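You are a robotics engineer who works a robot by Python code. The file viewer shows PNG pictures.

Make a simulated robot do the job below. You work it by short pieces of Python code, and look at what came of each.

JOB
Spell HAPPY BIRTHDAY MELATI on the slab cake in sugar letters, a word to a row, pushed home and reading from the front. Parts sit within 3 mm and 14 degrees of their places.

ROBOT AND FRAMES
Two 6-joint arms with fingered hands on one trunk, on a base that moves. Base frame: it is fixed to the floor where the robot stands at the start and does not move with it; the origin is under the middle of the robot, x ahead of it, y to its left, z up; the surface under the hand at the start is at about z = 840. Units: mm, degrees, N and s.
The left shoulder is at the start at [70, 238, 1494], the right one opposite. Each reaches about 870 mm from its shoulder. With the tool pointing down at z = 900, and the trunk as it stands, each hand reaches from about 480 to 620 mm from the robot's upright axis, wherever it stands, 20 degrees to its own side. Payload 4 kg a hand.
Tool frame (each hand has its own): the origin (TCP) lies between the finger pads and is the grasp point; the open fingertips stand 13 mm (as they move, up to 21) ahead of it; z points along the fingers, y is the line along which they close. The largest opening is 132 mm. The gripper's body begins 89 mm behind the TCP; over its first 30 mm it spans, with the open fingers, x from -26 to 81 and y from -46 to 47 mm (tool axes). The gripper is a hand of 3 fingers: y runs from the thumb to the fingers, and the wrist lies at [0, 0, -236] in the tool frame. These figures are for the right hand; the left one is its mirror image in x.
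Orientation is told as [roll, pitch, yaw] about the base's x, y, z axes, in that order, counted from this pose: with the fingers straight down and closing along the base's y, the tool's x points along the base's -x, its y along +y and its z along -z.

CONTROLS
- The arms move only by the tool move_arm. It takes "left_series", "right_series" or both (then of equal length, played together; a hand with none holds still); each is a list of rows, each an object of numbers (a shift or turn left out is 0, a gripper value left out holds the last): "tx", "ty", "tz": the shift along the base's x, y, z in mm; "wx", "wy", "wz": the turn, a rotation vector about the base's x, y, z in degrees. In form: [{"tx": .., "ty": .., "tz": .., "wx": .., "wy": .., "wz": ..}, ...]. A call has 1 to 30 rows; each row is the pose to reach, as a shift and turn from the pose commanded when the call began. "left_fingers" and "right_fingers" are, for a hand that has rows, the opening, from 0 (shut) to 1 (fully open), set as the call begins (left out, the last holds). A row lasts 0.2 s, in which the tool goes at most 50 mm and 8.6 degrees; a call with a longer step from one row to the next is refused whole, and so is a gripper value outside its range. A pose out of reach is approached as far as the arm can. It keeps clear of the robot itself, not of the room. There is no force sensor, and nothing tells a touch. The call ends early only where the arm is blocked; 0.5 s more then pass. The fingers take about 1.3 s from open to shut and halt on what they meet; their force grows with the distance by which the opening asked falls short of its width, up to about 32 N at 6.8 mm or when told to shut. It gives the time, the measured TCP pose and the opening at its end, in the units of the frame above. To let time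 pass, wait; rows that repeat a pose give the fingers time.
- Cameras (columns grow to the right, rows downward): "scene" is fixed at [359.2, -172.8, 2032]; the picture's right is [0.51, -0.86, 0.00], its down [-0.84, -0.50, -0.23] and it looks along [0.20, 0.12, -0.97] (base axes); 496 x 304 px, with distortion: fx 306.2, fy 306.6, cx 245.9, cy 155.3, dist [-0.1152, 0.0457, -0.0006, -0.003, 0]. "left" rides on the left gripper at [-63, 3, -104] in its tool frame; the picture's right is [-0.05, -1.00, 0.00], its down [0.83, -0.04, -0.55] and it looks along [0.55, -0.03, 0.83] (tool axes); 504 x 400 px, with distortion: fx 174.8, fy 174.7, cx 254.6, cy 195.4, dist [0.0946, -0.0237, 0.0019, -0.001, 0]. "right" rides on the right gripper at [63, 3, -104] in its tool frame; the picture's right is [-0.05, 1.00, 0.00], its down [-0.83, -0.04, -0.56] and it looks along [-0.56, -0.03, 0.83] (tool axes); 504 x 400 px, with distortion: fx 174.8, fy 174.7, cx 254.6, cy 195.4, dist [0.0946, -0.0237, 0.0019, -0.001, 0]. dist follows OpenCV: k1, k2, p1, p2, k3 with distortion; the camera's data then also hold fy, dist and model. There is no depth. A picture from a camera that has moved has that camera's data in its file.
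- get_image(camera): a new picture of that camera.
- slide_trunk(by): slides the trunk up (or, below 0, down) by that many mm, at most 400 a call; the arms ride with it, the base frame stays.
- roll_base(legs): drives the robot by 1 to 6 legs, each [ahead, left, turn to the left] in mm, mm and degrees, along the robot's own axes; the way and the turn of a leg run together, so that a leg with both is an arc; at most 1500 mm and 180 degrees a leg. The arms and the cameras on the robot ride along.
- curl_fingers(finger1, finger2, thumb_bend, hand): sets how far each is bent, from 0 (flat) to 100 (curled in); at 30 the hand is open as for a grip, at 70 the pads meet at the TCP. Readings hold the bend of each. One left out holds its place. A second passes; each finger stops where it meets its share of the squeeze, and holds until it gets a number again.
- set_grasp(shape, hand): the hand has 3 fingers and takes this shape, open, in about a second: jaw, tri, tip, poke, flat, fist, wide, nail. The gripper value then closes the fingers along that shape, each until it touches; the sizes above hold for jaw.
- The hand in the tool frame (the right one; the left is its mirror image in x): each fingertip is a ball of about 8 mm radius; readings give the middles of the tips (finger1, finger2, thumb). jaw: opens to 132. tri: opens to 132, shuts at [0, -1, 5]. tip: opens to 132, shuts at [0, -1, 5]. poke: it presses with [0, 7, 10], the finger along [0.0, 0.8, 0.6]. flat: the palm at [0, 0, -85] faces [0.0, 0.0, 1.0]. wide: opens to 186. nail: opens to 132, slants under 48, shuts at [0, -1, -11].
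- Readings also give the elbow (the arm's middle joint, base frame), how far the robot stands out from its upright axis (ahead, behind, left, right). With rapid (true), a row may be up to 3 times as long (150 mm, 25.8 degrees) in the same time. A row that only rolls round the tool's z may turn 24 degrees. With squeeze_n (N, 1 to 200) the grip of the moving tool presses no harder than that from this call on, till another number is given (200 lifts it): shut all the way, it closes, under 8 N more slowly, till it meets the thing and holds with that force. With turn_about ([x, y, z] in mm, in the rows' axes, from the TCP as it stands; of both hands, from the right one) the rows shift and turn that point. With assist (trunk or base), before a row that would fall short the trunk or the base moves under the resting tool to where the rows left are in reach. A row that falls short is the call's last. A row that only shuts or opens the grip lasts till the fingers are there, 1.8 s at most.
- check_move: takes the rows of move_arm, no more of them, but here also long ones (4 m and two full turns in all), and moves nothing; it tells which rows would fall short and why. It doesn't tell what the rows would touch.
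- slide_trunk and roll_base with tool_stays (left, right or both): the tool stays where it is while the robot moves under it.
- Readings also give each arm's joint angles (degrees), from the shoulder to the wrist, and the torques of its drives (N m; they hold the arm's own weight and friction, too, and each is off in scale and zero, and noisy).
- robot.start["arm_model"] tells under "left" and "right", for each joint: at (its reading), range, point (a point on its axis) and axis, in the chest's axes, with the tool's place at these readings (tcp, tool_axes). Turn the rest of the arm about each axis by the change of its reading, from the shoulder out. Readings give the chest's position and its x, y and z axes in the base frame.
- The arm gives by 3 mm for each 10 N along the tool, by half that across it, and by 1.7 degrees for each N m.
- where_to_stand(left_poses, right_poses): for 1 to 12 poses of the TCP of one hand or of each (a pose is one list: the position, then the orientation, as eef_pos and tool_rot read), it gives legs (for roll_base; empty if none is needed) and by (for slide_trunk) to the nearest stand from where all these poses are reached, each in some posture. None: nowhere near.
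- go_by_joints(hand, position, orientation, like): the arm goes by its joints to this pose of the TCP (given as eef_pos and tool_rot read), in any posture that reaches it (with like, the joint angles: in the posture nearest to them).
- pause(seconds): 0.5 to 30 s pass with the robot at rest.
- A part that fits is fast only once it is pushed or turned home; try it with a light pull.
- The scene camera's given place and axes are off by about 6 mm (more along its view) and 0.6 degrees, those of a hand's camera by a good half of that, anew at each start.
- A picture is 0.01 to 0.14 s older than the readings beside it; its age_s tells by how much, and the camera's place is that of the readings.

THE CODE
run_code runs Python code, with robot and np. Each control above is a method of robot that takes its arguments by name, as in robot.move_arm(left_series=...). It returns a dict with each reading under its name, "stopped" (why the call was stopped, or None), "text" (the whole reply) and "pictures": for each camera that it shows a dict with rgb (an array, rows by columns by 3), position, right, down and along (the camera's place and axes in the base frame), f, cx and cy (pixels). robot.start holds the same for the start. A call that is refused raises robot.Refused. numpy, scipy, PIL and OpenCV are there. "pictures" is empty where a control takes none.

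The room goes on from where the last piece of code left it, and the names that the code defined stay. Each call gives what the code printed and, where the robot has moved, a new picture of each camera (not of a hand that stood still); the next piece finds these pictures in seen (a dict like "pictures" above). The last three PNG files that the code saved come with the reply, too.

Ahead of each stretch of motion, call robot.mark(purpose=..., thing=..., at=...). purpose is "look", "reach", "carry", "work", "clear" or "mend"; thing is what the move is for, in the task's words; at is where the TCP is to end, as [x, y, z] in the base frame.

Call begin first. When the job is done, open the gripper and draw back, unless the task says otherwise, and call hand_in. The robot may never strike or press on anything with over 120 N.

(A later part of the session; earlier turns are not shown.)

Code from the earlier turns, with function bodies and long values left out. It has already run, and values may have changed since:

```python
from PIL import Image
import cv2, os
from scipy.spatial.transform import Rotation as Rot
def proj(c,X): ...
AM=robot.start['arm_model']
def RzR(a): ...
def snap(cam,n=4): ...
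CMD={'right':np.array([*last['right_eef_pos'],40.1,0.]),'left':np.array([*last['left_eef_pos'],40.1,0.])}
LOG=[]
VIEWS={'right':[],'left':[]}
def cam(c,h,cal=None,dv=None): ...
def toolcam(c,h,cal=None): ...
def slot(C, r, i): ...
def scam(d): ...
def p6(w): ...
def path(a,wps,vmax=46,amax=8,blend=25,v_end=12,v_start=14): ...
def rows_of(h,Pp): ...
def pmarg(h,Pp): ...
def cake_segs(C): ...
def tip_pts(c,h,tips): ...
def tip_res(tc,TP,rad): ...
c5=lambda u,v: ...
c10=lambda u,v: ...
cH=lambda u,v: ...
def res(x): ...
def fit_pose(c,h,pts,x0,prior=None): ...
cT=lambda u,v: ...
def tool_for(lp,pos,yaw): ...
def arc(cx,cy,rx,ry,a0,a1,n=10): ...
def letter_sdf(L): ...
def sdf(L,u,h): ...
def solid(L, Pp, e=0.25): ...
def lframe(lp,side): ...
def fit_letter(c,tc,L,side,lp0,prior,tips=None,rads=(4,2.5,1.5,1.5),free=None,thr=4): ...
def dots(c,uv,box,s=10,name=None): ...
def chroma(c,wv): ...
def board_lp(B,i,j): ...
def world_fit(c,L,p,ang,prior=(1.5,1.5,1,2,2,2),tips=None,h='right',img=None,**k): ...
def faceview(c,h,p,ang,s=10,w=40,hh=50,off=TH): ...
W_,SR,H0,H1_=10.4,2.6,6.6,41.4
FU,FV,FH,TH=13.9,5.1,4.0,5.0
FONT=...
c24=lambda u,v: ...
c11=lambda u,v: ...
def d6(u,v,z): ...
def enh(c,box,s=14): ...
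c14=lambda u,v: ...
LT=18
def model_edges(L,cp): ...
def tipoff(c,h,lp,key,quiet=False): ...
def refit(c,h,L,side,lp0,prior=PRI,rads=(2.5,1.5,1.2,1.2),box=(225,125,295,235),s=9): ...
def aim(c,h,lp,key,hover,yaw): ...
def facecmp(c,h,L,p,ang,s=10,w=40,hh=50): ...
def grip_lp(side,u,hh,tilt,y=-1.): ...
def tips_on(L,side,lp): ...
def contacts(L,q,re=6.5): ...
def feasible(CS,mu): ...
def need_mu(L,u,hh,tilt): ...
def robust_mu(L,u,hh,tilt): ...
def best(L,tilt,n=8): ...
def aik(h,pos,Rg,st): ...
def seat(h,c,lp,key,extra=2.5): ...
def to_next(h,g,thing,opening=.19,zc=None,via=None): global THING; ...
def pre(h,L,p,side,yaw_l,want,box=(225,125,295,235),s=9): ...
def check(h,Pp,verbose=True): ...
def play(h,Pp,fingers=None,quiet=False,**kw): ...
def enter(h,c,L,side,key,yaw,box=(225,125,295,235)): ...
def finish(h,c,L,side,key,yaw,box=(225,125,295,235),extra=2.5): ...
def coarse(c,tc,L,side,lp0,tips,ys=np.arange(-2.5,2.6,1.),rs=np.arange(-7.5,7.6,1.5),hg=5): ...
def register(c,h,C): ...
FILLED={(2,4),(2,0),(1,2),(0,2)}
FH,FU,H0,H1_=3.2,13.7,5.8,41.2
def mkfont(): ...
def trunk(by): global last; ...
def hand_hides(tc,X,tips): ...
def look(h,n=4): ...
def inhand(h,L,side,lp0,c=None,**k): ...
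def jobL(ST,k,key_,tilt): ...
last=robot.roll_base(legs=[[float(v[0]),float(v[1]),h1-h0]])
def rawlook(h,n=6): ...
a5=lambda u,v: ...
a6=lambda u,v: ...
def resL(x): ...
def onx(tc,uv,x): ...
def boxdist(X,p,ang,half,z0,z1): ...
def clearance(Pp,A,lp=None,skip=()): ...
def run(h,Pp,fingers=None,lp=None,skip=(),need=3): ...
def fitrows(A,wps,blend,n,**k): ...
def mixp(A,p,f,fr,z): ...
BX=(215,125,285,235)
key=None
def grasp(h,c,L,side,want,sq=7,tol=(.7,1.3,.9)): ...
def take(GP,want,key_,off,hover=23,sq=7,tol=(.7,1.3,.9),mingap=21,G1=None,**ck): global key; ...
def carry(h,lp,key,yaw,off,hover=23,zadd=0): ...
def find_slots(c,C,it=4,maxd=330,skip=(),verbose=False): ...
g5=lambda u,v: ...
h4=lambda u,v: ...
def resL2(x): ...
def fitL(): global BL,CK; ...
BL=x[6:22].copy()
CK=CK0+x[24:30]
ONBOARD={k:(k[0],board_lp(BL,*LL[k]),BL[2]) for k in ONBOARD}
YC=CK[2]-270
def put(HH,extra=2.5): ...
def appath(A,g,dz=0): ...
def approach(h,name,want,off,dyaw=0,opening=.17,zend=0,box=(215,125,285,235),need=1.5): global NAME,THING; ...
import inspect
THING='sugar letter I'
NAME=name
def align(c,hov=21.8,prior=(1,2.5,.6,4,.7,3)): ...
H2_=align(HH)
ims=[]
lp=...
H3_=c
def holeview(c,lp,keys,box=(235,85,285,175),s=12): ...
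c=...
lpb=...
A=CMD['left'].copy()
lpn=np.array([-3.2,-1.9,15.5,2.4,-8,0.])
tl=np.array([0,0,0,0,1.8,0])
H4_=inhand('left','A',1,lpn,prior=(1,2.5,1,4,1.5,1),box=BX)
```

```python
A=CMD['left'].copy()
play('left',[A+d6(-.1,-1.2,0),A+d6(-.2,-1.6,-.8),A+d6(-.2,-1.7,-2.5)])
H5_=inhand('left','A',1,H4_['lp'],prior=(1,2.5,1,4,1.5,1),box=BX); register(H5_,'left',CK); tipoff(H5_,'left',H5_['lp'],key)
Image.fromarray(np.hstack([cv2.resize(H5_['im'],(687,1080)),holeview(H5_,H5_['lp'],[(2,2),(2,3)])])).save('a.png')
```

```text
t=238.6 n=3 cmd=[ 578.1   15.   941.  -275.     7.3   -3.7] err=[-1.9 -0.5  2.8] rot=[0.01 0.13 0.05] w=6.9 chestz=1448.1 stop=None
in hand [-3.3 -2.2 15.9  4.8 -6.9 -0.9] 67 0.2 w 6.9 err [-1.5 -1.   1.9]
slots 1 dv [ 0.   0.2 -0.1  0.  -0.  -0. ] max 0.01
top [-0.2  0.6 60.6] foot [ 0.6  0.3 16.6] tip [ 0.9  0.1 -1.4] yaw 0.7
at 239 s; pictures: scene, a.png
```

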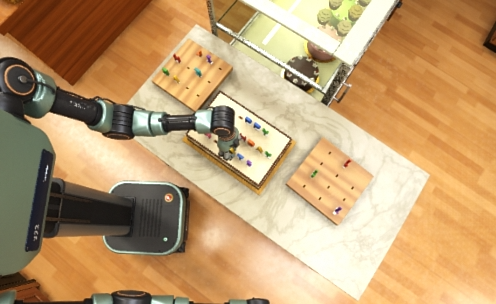

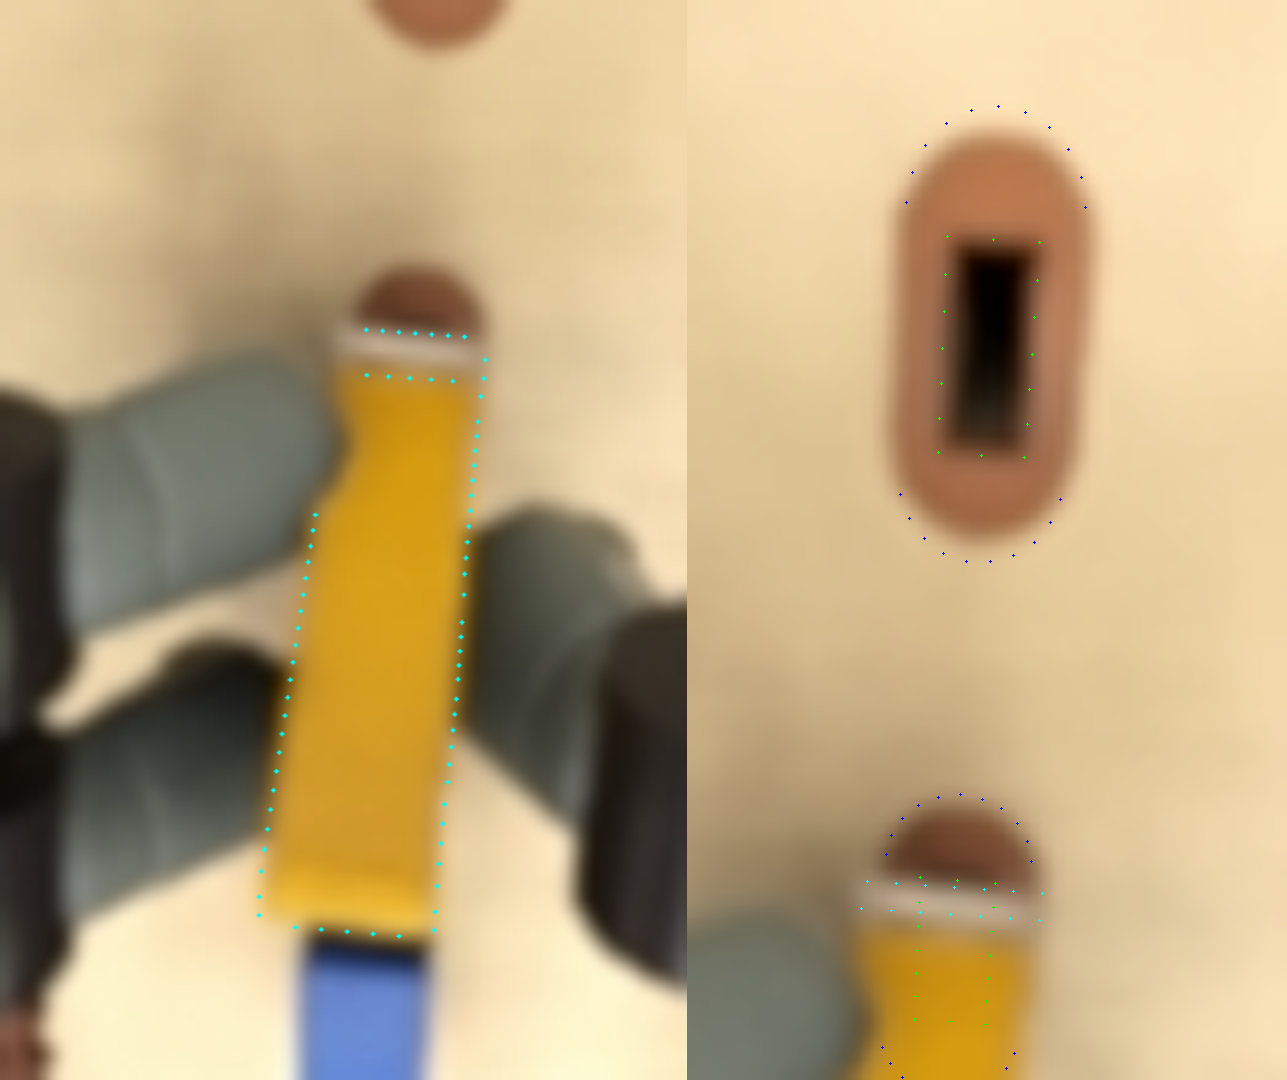

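```python
A=CMD['left'].copy(); robot.mark(purpose='work',thing=THING,at=(A[:3]-[0,0,17.5]).round(0).tolist())
play('left',[A+d6(-.2,0,-1.7),A+d6(-.3,.1,-3.7)])
k=inhand('left','A',1,H5_['lp'],prior=(1,2.5,1.5,4,1.5,1),box=BX); register(k,'left',CK); o,_=tipoff(k,'left',k['lp'],key)
if o[1][2]<14.3 and k['lp'][2]>15:
    seat('left',k,k['lp'],key,1.2)
    k=inhand('left','A',1,k['lp'],prior=(1,2.5,1.5,4,1.5,1),box=BX); register(k,'left',CK); o,_=tipoff(k,'left',k['lp'],key)
Image.fromarray(np.hstack([k['raw'],k['im']])).resize((840,660)).save('a.png')
```

```text
t=239.3 n=2 cmd=[ 577.8   15.1  937.3 -275.     7.3   -3.7] err=[-1.7 -1.1  2. ] rot=[0.01 0.13 0.05] w=6.7 chestz=1448.1 stop=None
in hand [-3.6 -2.7 15.7  5.7 -8.  -0.7] 71 0.23 w 6.7 err [-1.3 -1.4  1.6]
slots 1 dv [ 0.1  0.2 -0.1  0.  -0.  -0. ] max 0.01
top [-0.4 -0.3 56.7] foot [ 1.1  0.2 12.8] tip [ 1.7  0.4 -5.2] yaw 0.5
t=240.4 n=4 cmd=[ 577.8   15.1  923.4 -275.     7.3   -3.7] err=[-1.7 -1.4  3.1] rot=[-0.1   0.03  0.06] w=6.7 chestz=1448.2 stop=None
in hand [-4.  -2.8 15.6  6.5 -9.4 -0.2] 70 0.19 w 6.7 err [-1.5 -1.8  2.7]
slots 1 dv [-0.1  1.  -0.2  0.   0.   0. ] max 0.03
top [-1.4 -0.4 43.7] foot [ 0.7  1.1 -0.3] tip [  1.6   1.7 -18.2] yaw 0.1
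at 240 s; pictures: scene, left, a.png
```

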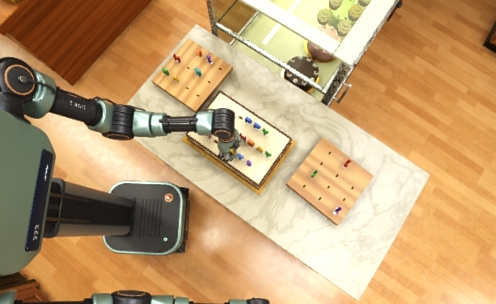

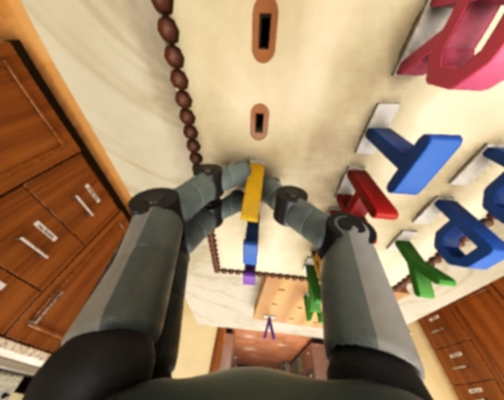

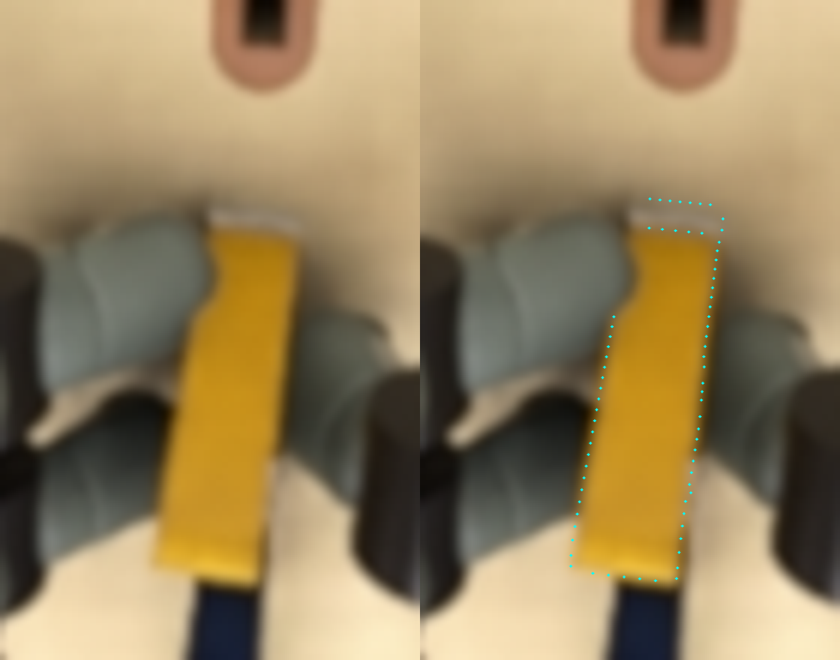

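```python
FILLED.add((2,3))
print(FONT['L'],SR)
want=grip_lp(1,0,8.6,0,y=-.6); print(want, np.array(tips_on('L',1,want)))
# look at the L in earlier pictures
print(len(VIEWS), type(VIEWS))
```

```text
[[(-10.4, 41.2), (-10.4, 5.8), (10.4, 5.8)]] 2.6
[ 0.  -0.6 13.2  0.   0.   0. ] [[ 12.    8.4   0.5]
 [  0.    9.    0.6]
 [-12.    8.4  -1. ]]
2 <class 'dict'>
at 240 s; pictures: none, as the robot has not moved
```

```python
GP=approach('left','L',want,np.array([-1.8,.1,1.0]),zend=4,opening=.15)
```

```text
rows 30 clear [(3.0, (1, 4)), (5.0, (2, 4))] margin 2.0 q2 1.0 q7 -125.0
t=247.7 n=30 cmd=[883.7 366.2 885.7 -95.4   0.    0. ] err=[ 0.5 -0.9  1.7] rot=[-0.09  0.11 -0.05] w=20.0 chestz=1449.2 stop=None
want [ 0.  -0.6 13.2  0.   0.   0. ] by arm [ 0.8 -3.  17.2 -0.1  0.1 -0.1] fit [ 0.6 -3.1 17.2  0.1 -0.1  0.2] 54 0.33 err [ 0.5 -0.9  1. ]
tips on [[11.4, 12.4, 4.1], [-0.6, 13.0, 4.6], [-12.6, 12.4, -0.4]]
at 248 s; pictures: scene, left, a.png
```

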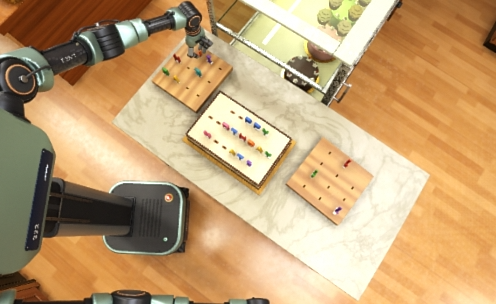

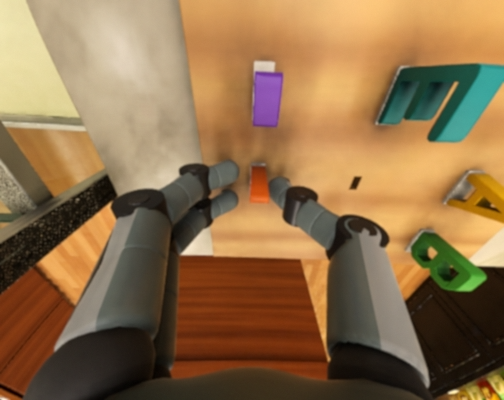

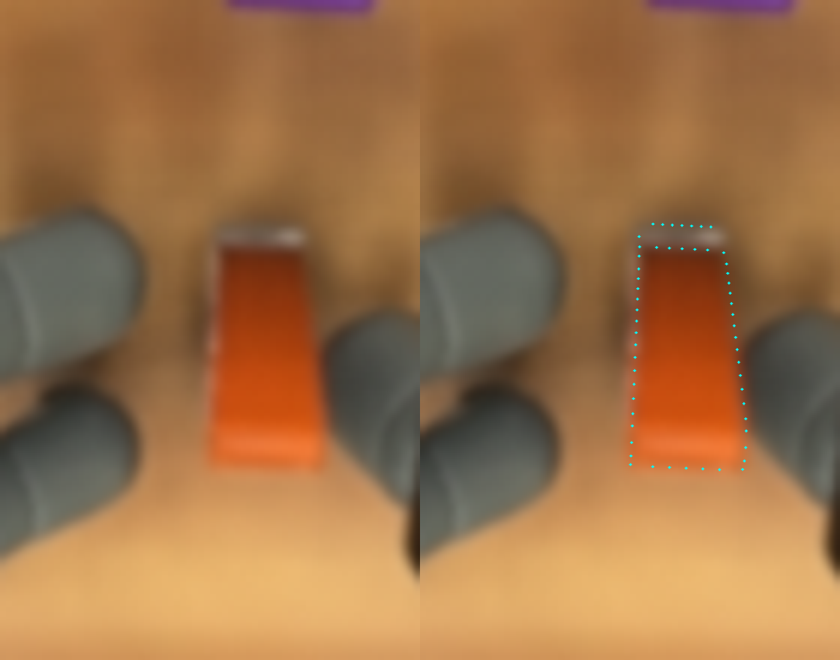

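```python
A=CMD['left'].copy(); d=GP['lp'][:3]-[0,-.7,13.3]; B_=A.copy(); B_[:3]+=cam(GP,'left')['Rtool']@(d*[.8,.85,1.]); 
play('left',[A+(B_-A)*[.8,.8,.5,0,0,0],B_])
GP=pre('left','L',ONBOARD['L'][1],1,BL[2]-180,want,box=BX); print(GP['tips']); Image.fromarray(np.hstack([GP['raw'],GP['im']])).resize((840,660)).save('a.png')
```

```text
t=249.0 n=2 cmd=[881.7 366.9 881.8 -95.4   0.    0. ] err=[-0.8 -0.4  1.4] rot=[-0.09  0.11 -0.05] w=20.8 chestz=1449.2 stop=None
want [ 0.  -0.6 13.2  0.   0.   0. ] by arm [-0.1  0.1 13.  -0.1  0.1 -0.1] fit [ 0.1 -0.5 12.7 -0.4 -0.2  0.3] 52 0.12 err [-0.4 -0.4  0.7]
tips on [[11.9, 7.9, 0.0], [-0.1, 8.5, 0.1], [-12.1, 7.8, -0.9]]
[[-12.5  16.8   5.2]
 [ 12.   18.    5. ]
 [  0.  -18.8   3.9]]
at 249 s; pictures: scene, left, a.png
```

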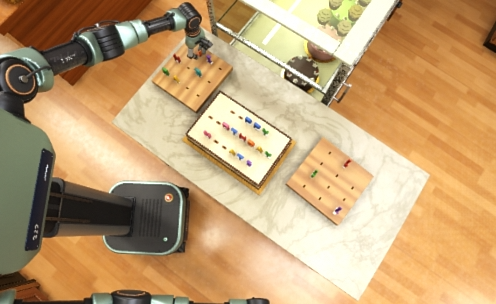

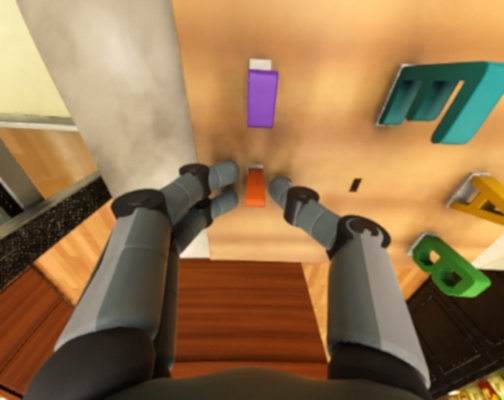

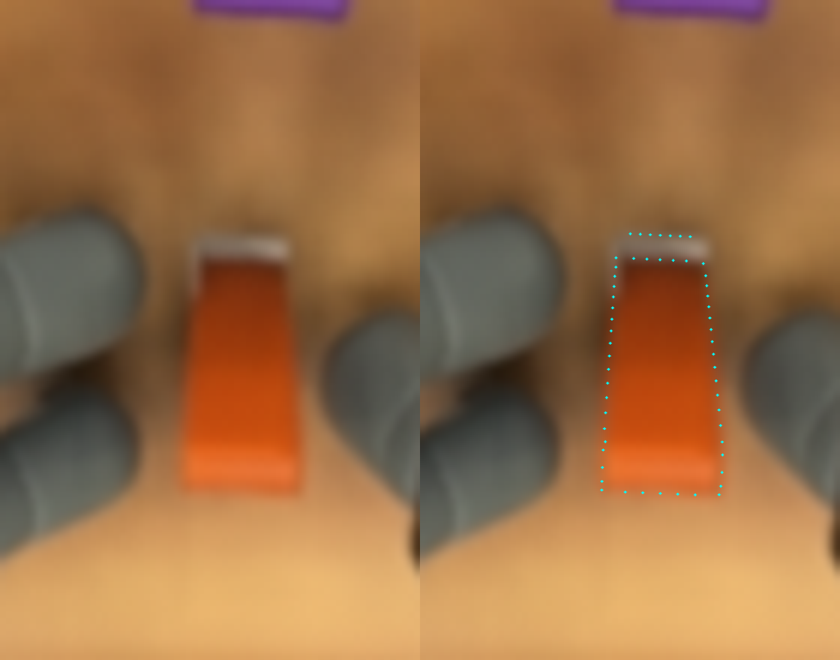

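```python
G1=grasp('left',GP,'L',1,GP['lp'].copy(),6,(.5,1.2,.8))
Image.fromarray(np.hstack([G1['raw'],G1['im']])).resize((840,660)).save('a.png')
```

```text
in hand [-0.6  0.3 12.1 -1.6  0.2  0.9] 51 0.22 w 6.6 err [-0.7  0.1  0.6]
tips on [[12.6, 7.3, 0.0], [0.6, 7.9, -0.5], [-11.4, 7.4, -1.6]] gap 22.5 [[-12.1, 11.3, 5.1], [12.0, 11.7, 5.8], [0.5, -11.0, 3.7]]
at 251 s; pictures: scene, left, a.png
```

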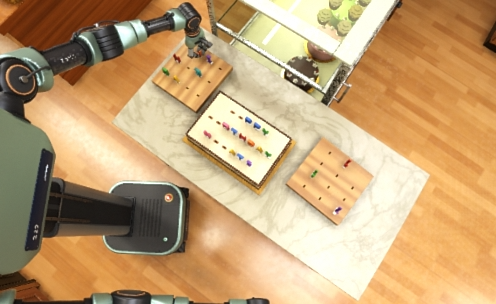

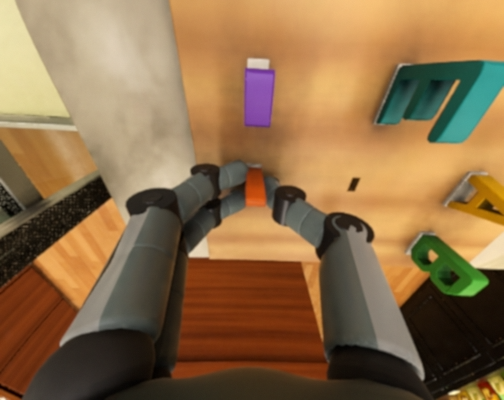

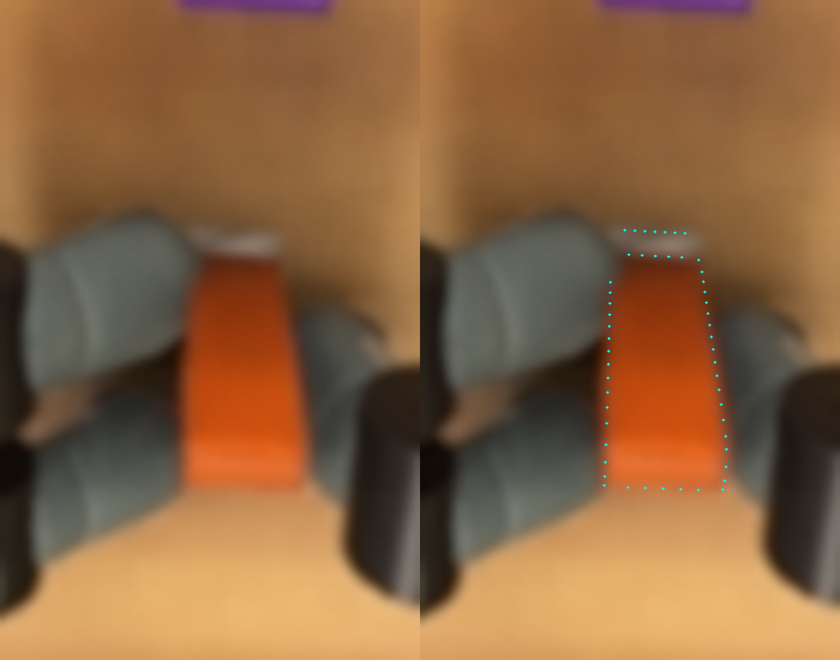

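```python
G1['lp'][:3]=[-.3,-.2,12.5]
HH=take(GP,want,(2,2),np.array([-2.0,-.4,0.6]),hover=22.5,mingap=20,G1=G1)
```

```text
rows 28 clear [(4.0, (2, 3)), (14.0, (1, 2))] margin 3.0 q2 2.0 q7 -124.0
t=257.3 n=28 cmd=[ 582.    53.2  944.4 -274.9   -0.2    0. ] err=[-0.9  0.7  1.6] rot=[ 0.19 -0.02  0.2 ] w=0.1 chestz=1446.9 stop=None
in hand [-0.3  0.6 12.4  3.2  0.2  0.5] 26 0.19 w 0.1 err [-1.5 -0.   1.4]
slots 4 dv [-0.5  0.6 -0.1 -0.   0.   0. ] max 0.22
top [-3.6  0.9 67.2] foot [-1.2  1.1 23.2] tip [-0.2  1.1  5.3] yaw -0.3
at 257 s; pictures: scene, left, a.png
```

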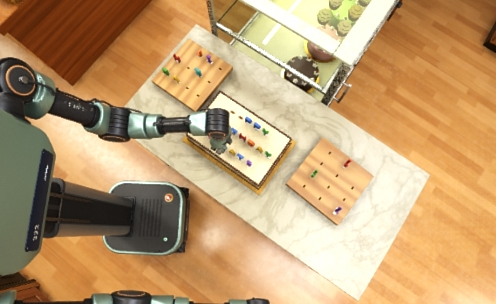

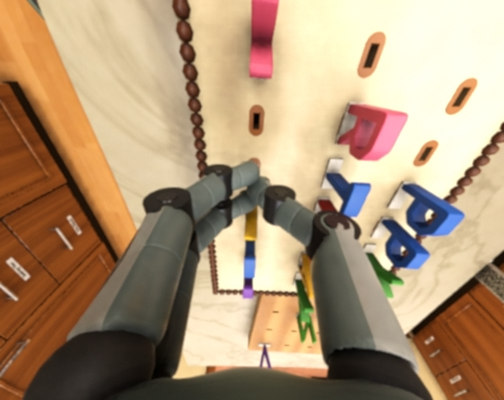

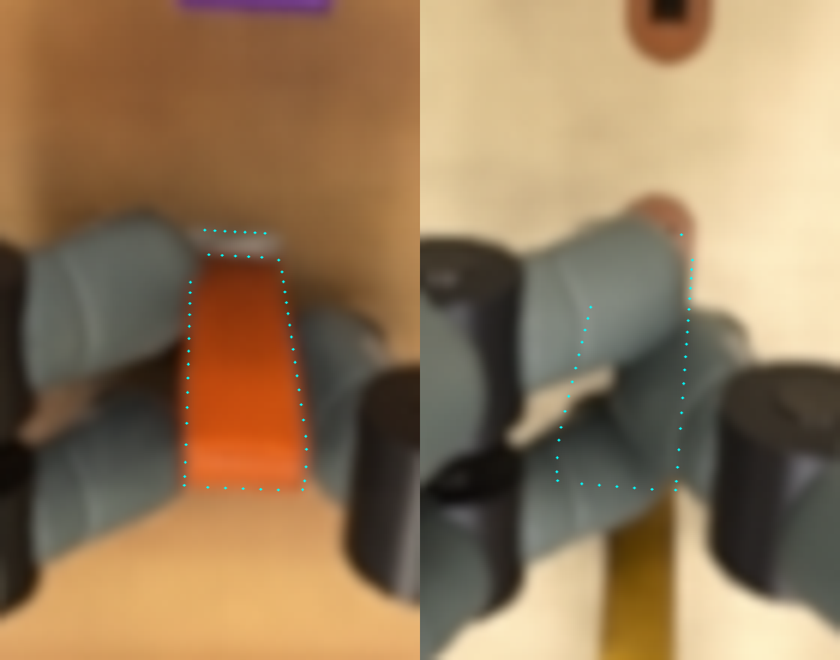

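```python
ims=[robot.get_image(camera='scene')['pictures']['scene']['rgb'].astype(float) for _ in range(8)]
sc=np.mean(ims,0).astype(np.uint8); SC_L=sc
Image.fromarray(cv2.resize(sc[10:200,110:320],None,fx=6,fy=6,interpolation=cv2.INTER_CUBIC)).save('a.png')
c=look('left',4); Image.fromarray(cv2.resize(c['rgb'],None,fx=2.5,fy=2.5,interpolation=cv2.INTER_CUBIC)).save('b.png')
```

```text
at 260 s; pictures: a.png, b.png
```

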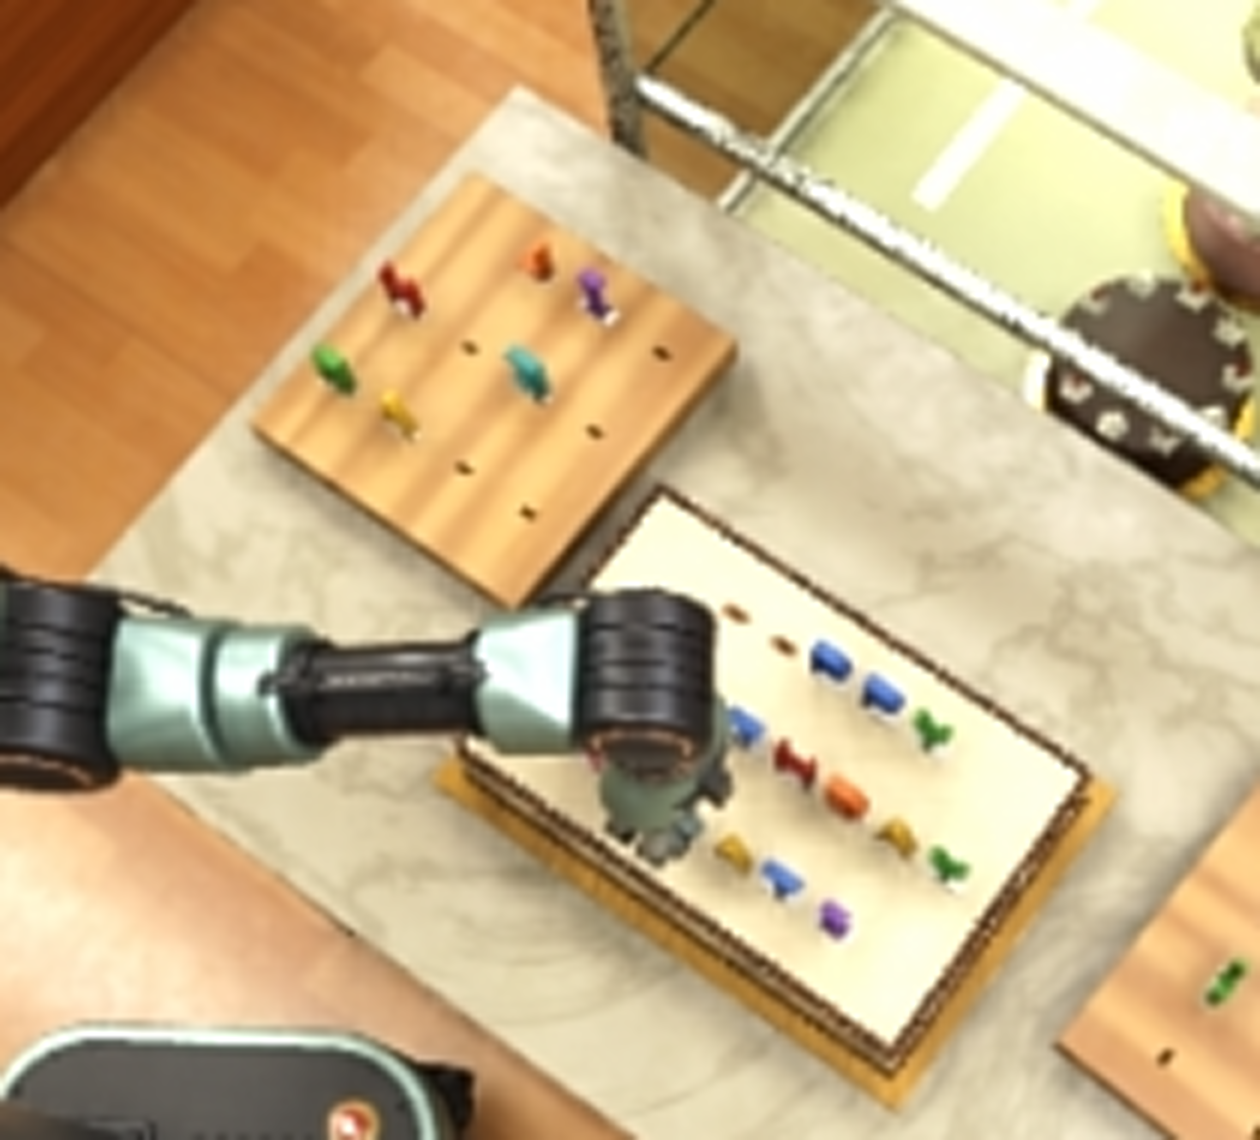

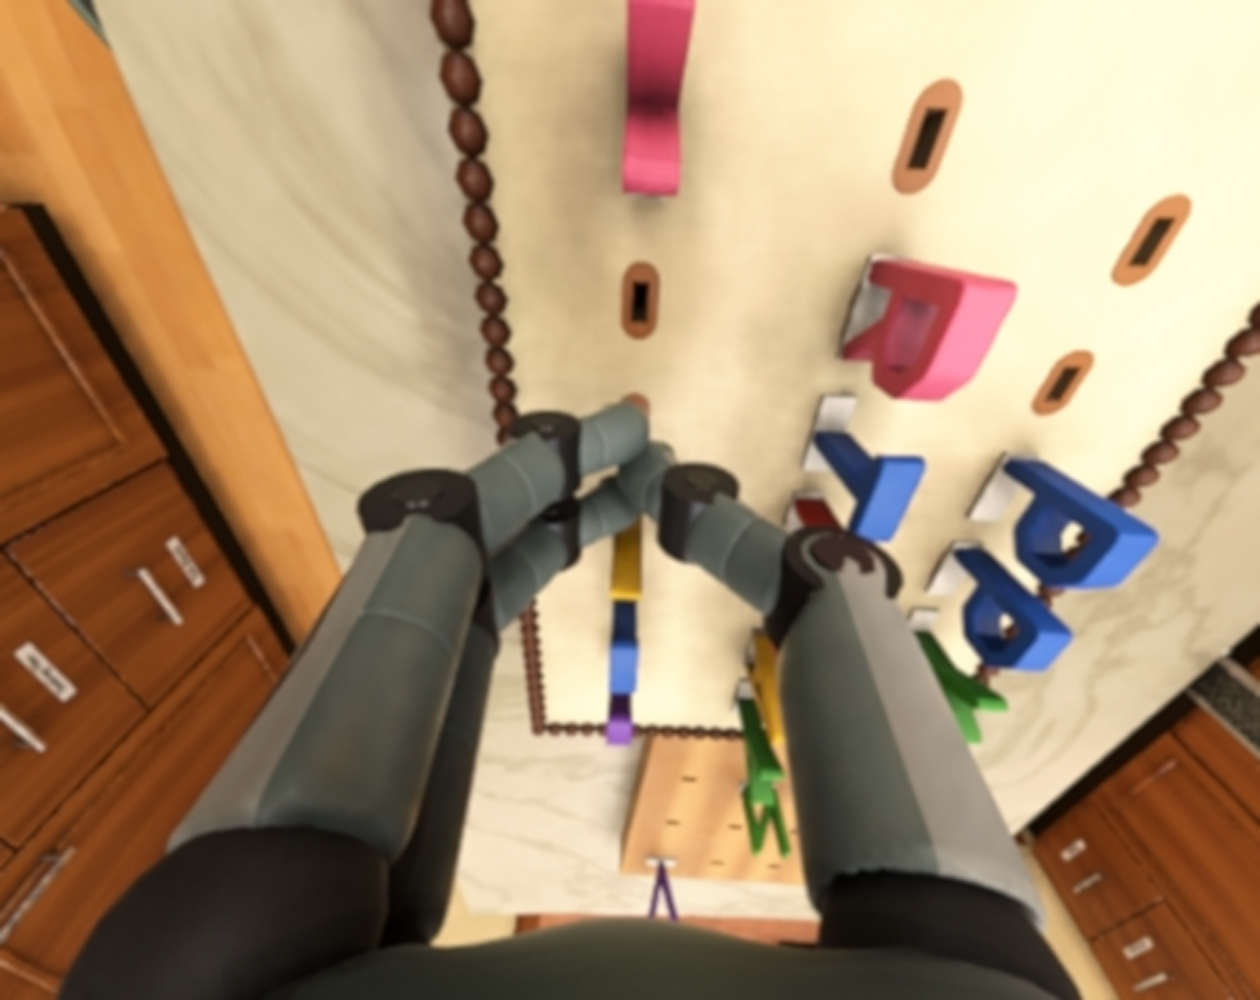

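```python
ONBOARD['L']=('L',np.array([881.30396937,366.38400008,869.5023895]),BL[2] if False else ONBOARD['I2'][2])
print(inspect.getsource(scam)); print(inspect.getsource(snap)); print(type(LOG),len(LOG))
pic=robot.get_image(camera='scene')['pictures']['scene']
st=robot.start['pictures']['scene']['rgb']
a=cv2.resize(SC_L[40:85,175:230],None,fx=12,fy=12,interpolation=cv2.INTER_CUBIC); b=cv2.resize(st[40:85,175:230],None,fx=12,fy=12,interpolation=cv2.INTER_CUBIC)
Image.fromarray(np.hstack([b,a])).save('a.png')
```

```text
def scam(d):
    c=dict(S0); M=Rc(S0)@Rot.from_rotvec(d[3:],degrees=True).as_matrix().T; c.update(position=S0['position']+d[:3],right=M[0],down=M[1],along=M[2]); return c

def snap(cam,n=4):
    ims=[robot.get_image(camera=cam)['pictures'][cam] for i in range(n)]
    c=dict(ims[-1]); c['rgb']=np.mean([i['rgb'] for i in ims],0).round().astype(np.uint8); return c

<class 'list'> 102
at 262 s; pictures: a.png
```

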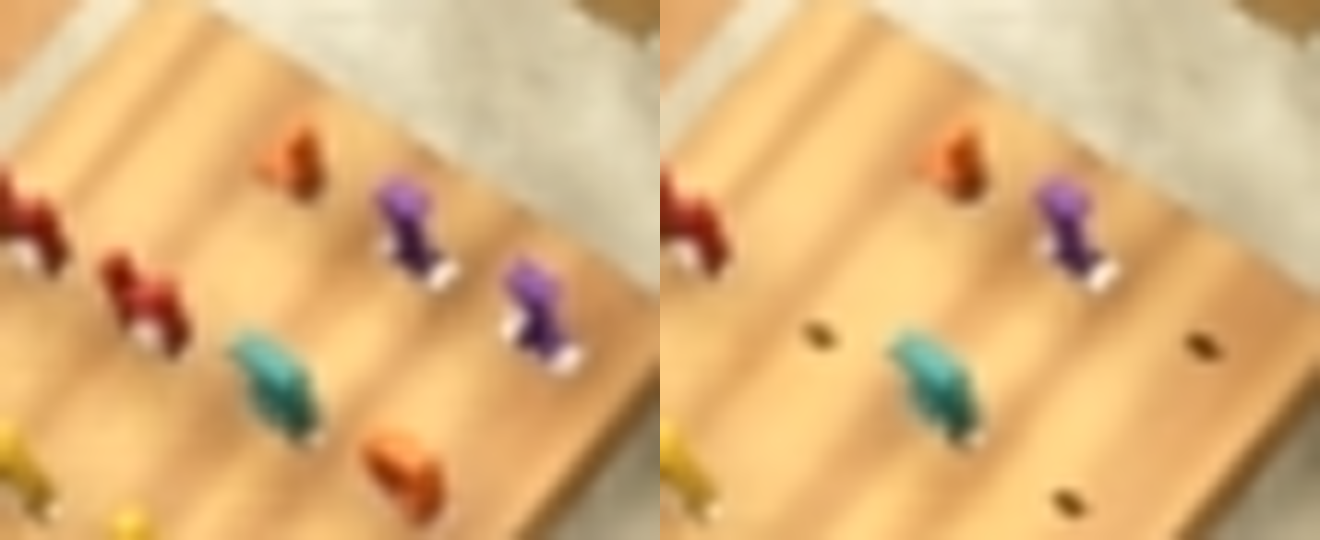

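```python
def grip_r(u,hh,tilt,rx=3.5,y=-.5):
    Rl=Rot.from_euler('x',rx,degrees=True)*Rot.from_euler('y',-tilt,degrees=True); t=np.array([0,y,4.6])-Rl.as_matrix()@[u,0,-hh]
    return np.r_[t,Rl.as_rotvec(degrees=True)]
want=grip_r(0,7.6,0); print(want.round(1))
h='left'; pL=ONBOARD['L'][1]; g=tool_for(want,pL,BL[2]-180); g[:3]-=[-.3,-.6,1.0]; g[2]+=4; A=CMD[h].copy(); print(g.round(1))
robot.mark(purpose='mend',thing=THING,at=g[:3].round(0).tolist())
Pp=appath(A,g)[1:]
run(h,Pp,.15,skip=('L',),need=1.5)
def pre2(want,L=None,box=BX):
    c=pre('left',NAME[0],ONBOARD[NAME][1],1,BL[2]-180,want,box=box); Image.fromarray(np.hstack([c['raw'],c['im']])).resize((840,660)).save('a.png'); return c
GP=pre2(want)
```

```text
[ 0.  -1.  12.2  3.5  0.   0. ]
[881.8 367.  884.7 -95.4   0.   -3.5]
rows 28 clear [(5.0, (2, 3)), (14.0, (1, 2))] margin 7.0 q2 2.0 q7 -124.0
t=268.8 n=28 cmd=[881.8 367.  884.7 -95.4   0.   -3.5] err=[-0.1 -1.4  1.6] rot=[0.12 0.19 0.15] w=22.0 chestz=1448.8 stop=None
want [ 0.  -1.  12.2  3.5  0.   0. ] by arm [ 0.5 -1.3 17.5  3.3 -0.1  0.1] fit [-0.1 -1.5 17.8  3.   0.1  0.3] 54 0.19 err [-0.3 -1.1  2.4]
tips on [[12.1, 13.1, 4.9], [0.1, 13.7, 5.3], [-11.9, 13.1, -1.1]]
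at 269 s; pictures: scene, left, a.png
```

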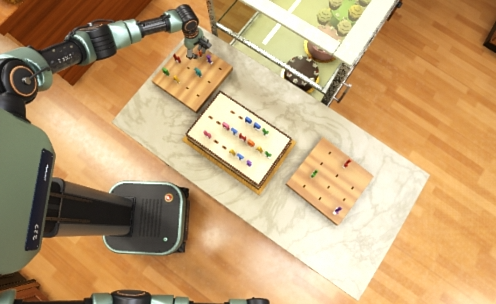

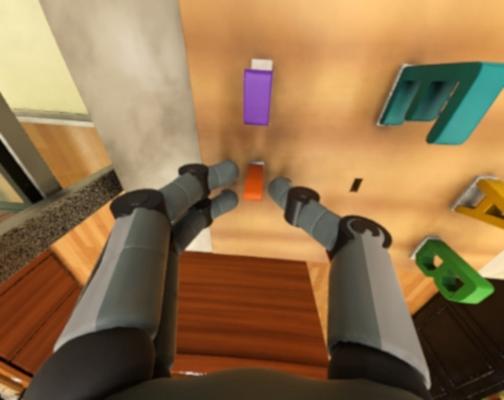

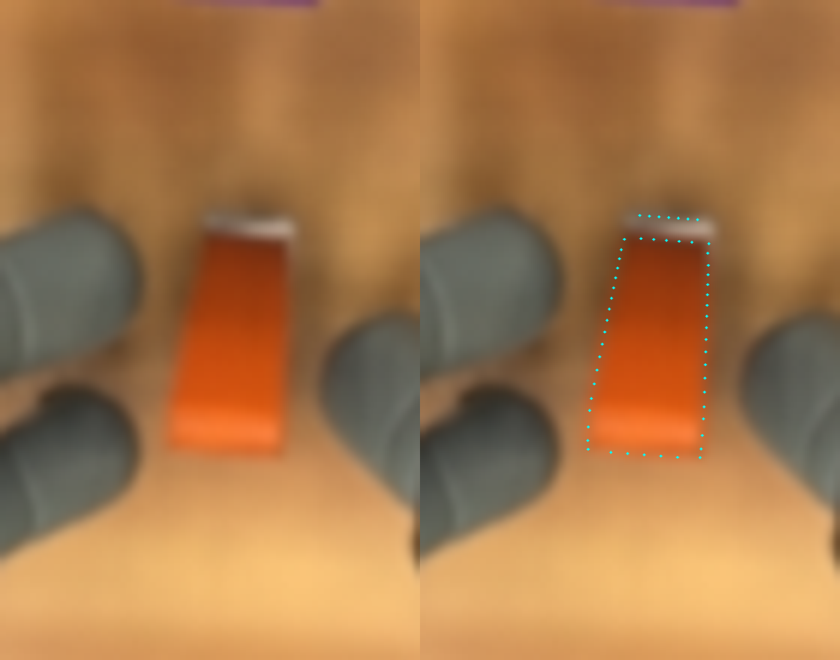

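```python
A=CMD['left'].copy(); B_=A+[0,0,-6.2,0,0,0]
play('left',[A+[0,0,-3.8,0,0,0],B_])
GP=pre2(want); print(GP['tips'])
```

```text
t=269.6 n=2 cmd=[881.8 367.  878.5 -95.4   0.   -3.5] err=[-0.6  0.3  3.9] rot=[0.12 0.19 0.15] w=22.1 chestz=1449.4 stop=None
want [ 0.  -1.  12.2  3.5  0.   0. ] by arm [-0.5 -0.5 12.8  3.3 -0.1  0.1] fit [-0.5 -0.6 12.7  2.9 -0.2  0.3] 52 0.16 err [-0.8 -0.1  3.8]
tips on [[12.5, 8.0, 0.4], [0.5, 8.5, 0.1], [-11.5, 7.9, -1.5]]
[[-11.6  18.2   4.3]
 [ 11.9  18.9   4.5]
 [ -0.1 -19.4   3.1]]
at 270 s; pictures: scene, left, a.png
```

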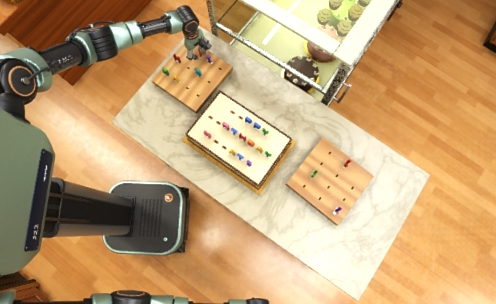

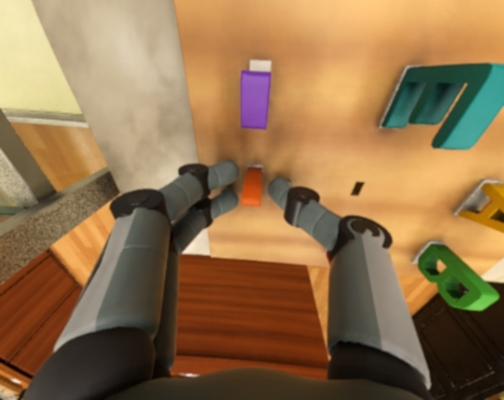

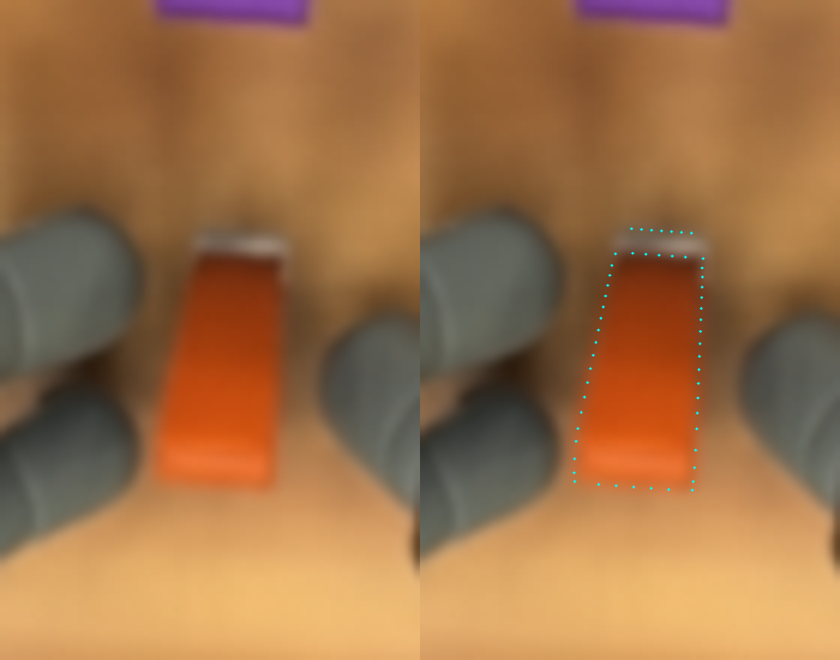

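```python
G1=grasp('left',GP,'L',1,GP['lp'].copy(),9,(.5,1.2,.8))
Image.fromarray(np.hstack([G1['raw'],G1['im']])).resize((840,660)).save('a.png')
```

```text
in hand [-0.2 -1.2 11.6  3.  -0.2  1. ] 54 0.22 w 9.0 err [-1.4 -0.6  3.3]
tips on [[12.2, 6.9, -0.5], [0.2, 7.5, -0.9], [-11.8, 6.9, -1.2]] gap 21.2 [[-12.8, 10.8, 5.1], [11.9, 10.5, 4.6], [0.0, -10.6, 2.8]]
at 271 s; pictures: scene, left, a.png
```

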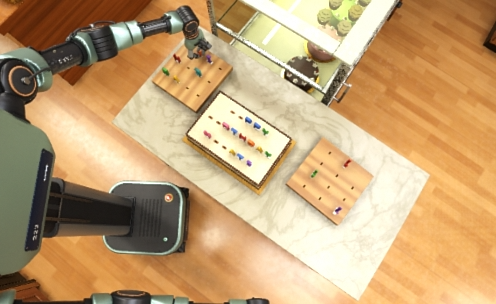

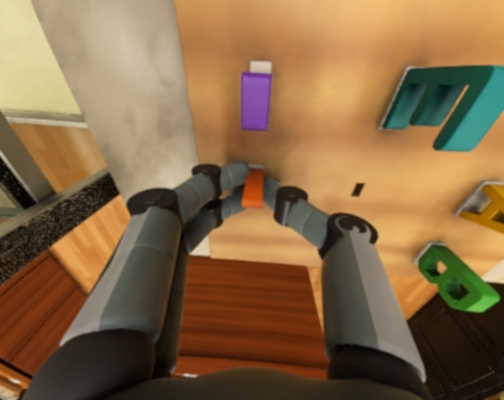

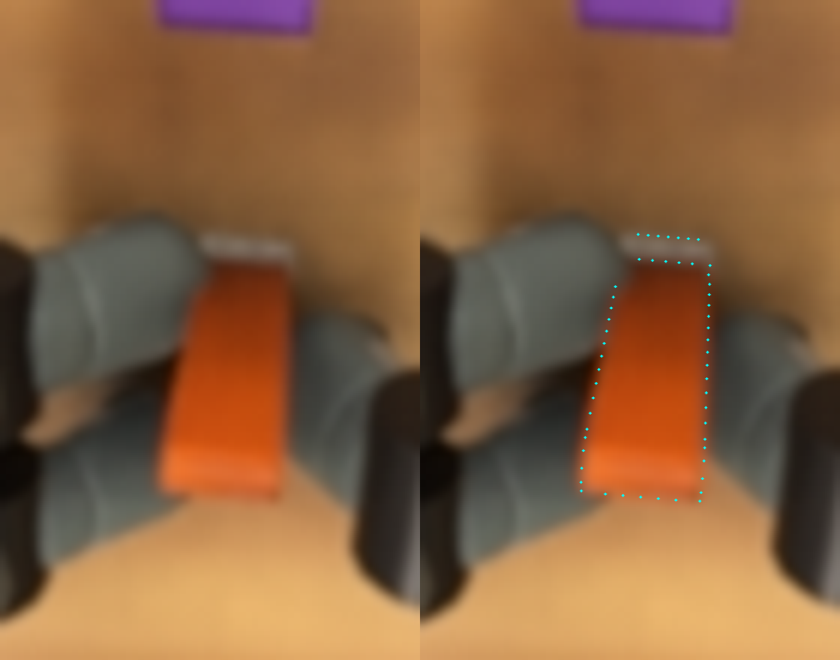

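```python
robot.mark(purpose='carry',thing=THING,at=(slot(CK,2,2)+[0,0,12]).round(0).tolist())
trunk(14)
G2=inhand('left','L',1,G1['lp'],prior=(1,1.5,2,3,2,2),box=BX); print(G2['tips'].tolist()); cc=cam(G2,'left'); print('foot above board',(cc['ptool']+cc['Rtool']@G2['lp'][:3]-ONBOARD['L'][1]).round(1))
Image.fromarray(np.hstack([G2['raw'],G2['im']])).resize((840,660)).save('a.png')
```

```text
t 271.9 stopped None base [110.2, 380.3, -61.0] chest [114.9, 376.0, 1461.9]
left [880.5, 365.1, 894.1] [3.3, 0.1, -95.3] w 4.1 q [11.5, 47.3, 0.0, 44.8, 48.3, -67.5, 22.7]
right [68.9, -258.6, 992.0] [-5.1, -34.0, 167.4] w 24.6 q [48.7, 2.5, 0.0, 31.2, -21.1, -105.6, 39.8]
in hand [-0.5 -3.  10.9 -2.   1.   2.8] 35 0.2 w 4.1 err [-0.3 -1.5  1.6]
[[-11.6, 7.6, 4.8], [12.3, 6.9, 4.3], [0.2, -7.0, 2.4]]
foot above board [-2.2 -1.2 13.5]
at 272 s; pictures: scene, right, left, a.png
```

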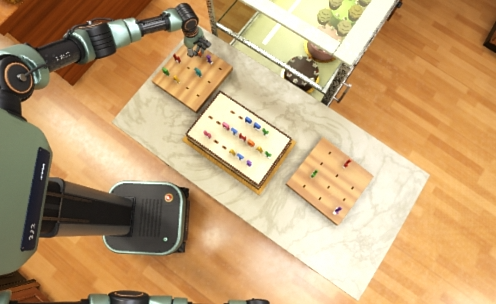

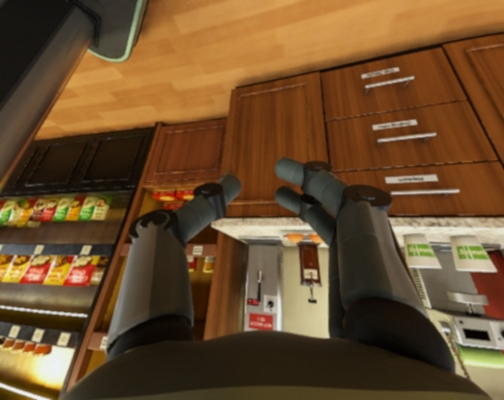

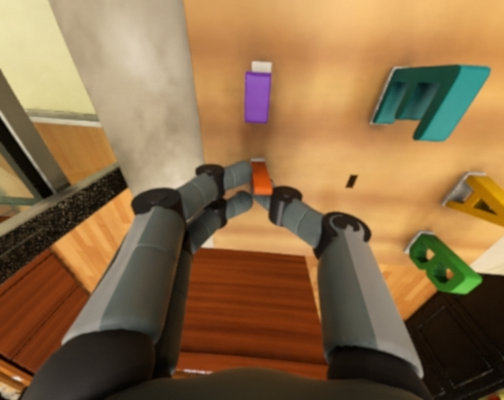

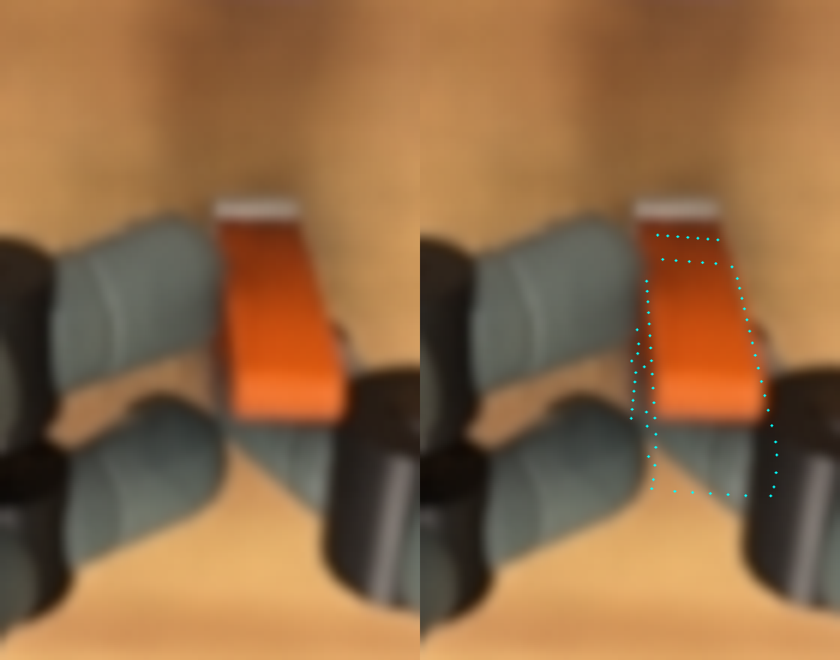

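```python
def stem_lp(s,sg,hh=35,dist=20.4):
    dy=np.sqrt(dist**2-144-1.3**2); n=np.array([s*12,dy,1.3])/dist; ex=sg*n
    ez=np.array([0,0,1.])-ex*ex[2]; ez/=np.linalg.norm(ez); Rl=np.c_[ex,np.cross(ez,ex),ez]
    t=np.array([s*6,-.3,4.6])-Rl@[-10.4,0,-hh]
    return np.r_[t,Rot.from_matrix(Rl).as_rotvec(degrees=True)]
print([ (j,r) for j,r in enumerate(AM['left']['range'])] if 'range' in AM['left'] else AM['left'].keys())
for s in(1,-1):
  for sg in(1,-1):
    w=stem_lp(s,sg); a=tool_for(w,pL,BL[2]-180); b=tool_for(w,slot(CK,2,2),YC)
    for sh in (0,360,-360):
        a2=a+[0,0,0,sh,0,0]; b2=b+[0,0,0,sh,0,0]
        if abs(a2[3]+95)>180: continue
        Pp=np.array([a2,a2+[0,0,70,0,0,0],(a2+b2)/2+[0,0,80,0,0,0],b2+[0,0,60,0,0,0],b2])
        q,m=pmarg('left',Pp); print(s,sg,w.round(1),a2.round(0),b2.round(0),m.round(0),q[:,6].round(0))
print(last.keys())
```

```text
[(0, [-66.0, 170.0]), (1, [-23.0, 147.0]), (2, [0.0, 0.0]), (3, [2.0, 144.0]), (4, [-164.0, 164.0]), (5, [-115.0, 115.0]), (6, [-172.0, 172.0])]
1 1 [10.8  6.3 40.2  1.7 -3.4 53.9] [885. 352. 909. -42.   2.  -3.] [ 577.   67.  949. -221.    2.   -3.] [ 2. 13. 18.  7. 17.] [ 74.  83.  22. -69. -70.]
1 -1 [  -1.4  -10.5   38.9    4.     2.  -126.1] [ 876.  360.  909. -222.    2.   -3.] [ 586.   59.  949. -401.    2.   -3.] [ 6. 17. 14.  3. 14.] [-107.  -97. -161.  109.  109.]
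-1 1 [-10.8   6.3  40.2   4.   -2.  126.1] [875. 353. 909.  31.  -2.  -3.] [ 587.   67.  949. -149.   -2.   -3.] [ 5. 16. 18.  8. 18.] [149. 158.  95.   3.   2.]
-1 -1 [  1.4 -10.5  38.9   1.7   3.4 -53.9] [ 886.  359.  909. -149.   -2.   -3.] [ 576.   60.  949. -329.   -2.   -3.] [ 3. 14. 15. -4. -3.] [ -38.  -28.  -89. -179. -178.]
dict_keys(['stopped', 'text', 'time', 'left_eef_pos', 'left_tool_rot', 'left_gripper_width', 'left_shape', 'left_bend', 'left_fingertips', 'left_joint angles', 'left_joint torques', 'left_elbow', 'right_eef_pos', 'right_tool_rot', 'right_gripper_width', 'right_shape', 'right_bend', 'right_fingertips', 'right_joint angles', 'right_joint torques', 'right_elbow', 'trunk travel left (down, up)', 'robot x, y, heading', 'stands out', 'chest position', 'chest axes', 'pictures'])
at 272 s; pictures: none, as the robot has not moved
```

```python
want=stem_lp(1,1); g=tool_for(want,pL,BL[2]-180); g[:3]-=[-.5,-.8,1.2]; A=CMD['left'].copy()
robot.mark(purpose='mend',thing=THING,at=g[:3].round(0).tolist())
Pp=np.vstack([A,path(A,[g],v_start=20,v_end=14)]); print(len(Pp))
run('left',Pp,.2,skip=('L',),need=3)
BXL=(205,120,285,235)
GP=pre('left','L',pL,1,BL[2]-180,want,box=BXL); Image.fromarray(np.hstack([GP['raw'],GP['im']])).save('a.png'); print(GP['tips'],last['left_bend'])
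```

```text
11
rows 11 clear [(3.0, 'I2'), (29.0, 'E')] margin 2.0 q2 44.0 q7 21.0
t=275.8 n=11 cmd=[885.5 352.8 907.7 -41.5   2.2  -3. ] err=[-2.2  0.   1.4] rot=[0.07 0.   0.11] w=25.7 chestz=1461.9 stop=None
want [10.8  6.3 40.2  1.7 -3.4 53.9] by arm [ 9.   7.3 40.1  1.7 -3.4 54. ] fit [ 9.9  5.9 39.9  1.9 -3.4 54.6] 82 0.13 err [-2.5 -0.4  1.2]
tips on [[-5.9, 34.8, 1.9], [-12.9, 34.9, -0.1], [-19.8, 33.9, 6.8]]
[[-11.4  20.9   4.5]
 [ 11.9  21.4   4.8]
 [  0.5 -22.4   4. ]] [62.0, 62.0, 62.0]
at 276 s; pictures: scene, left, a.png
```

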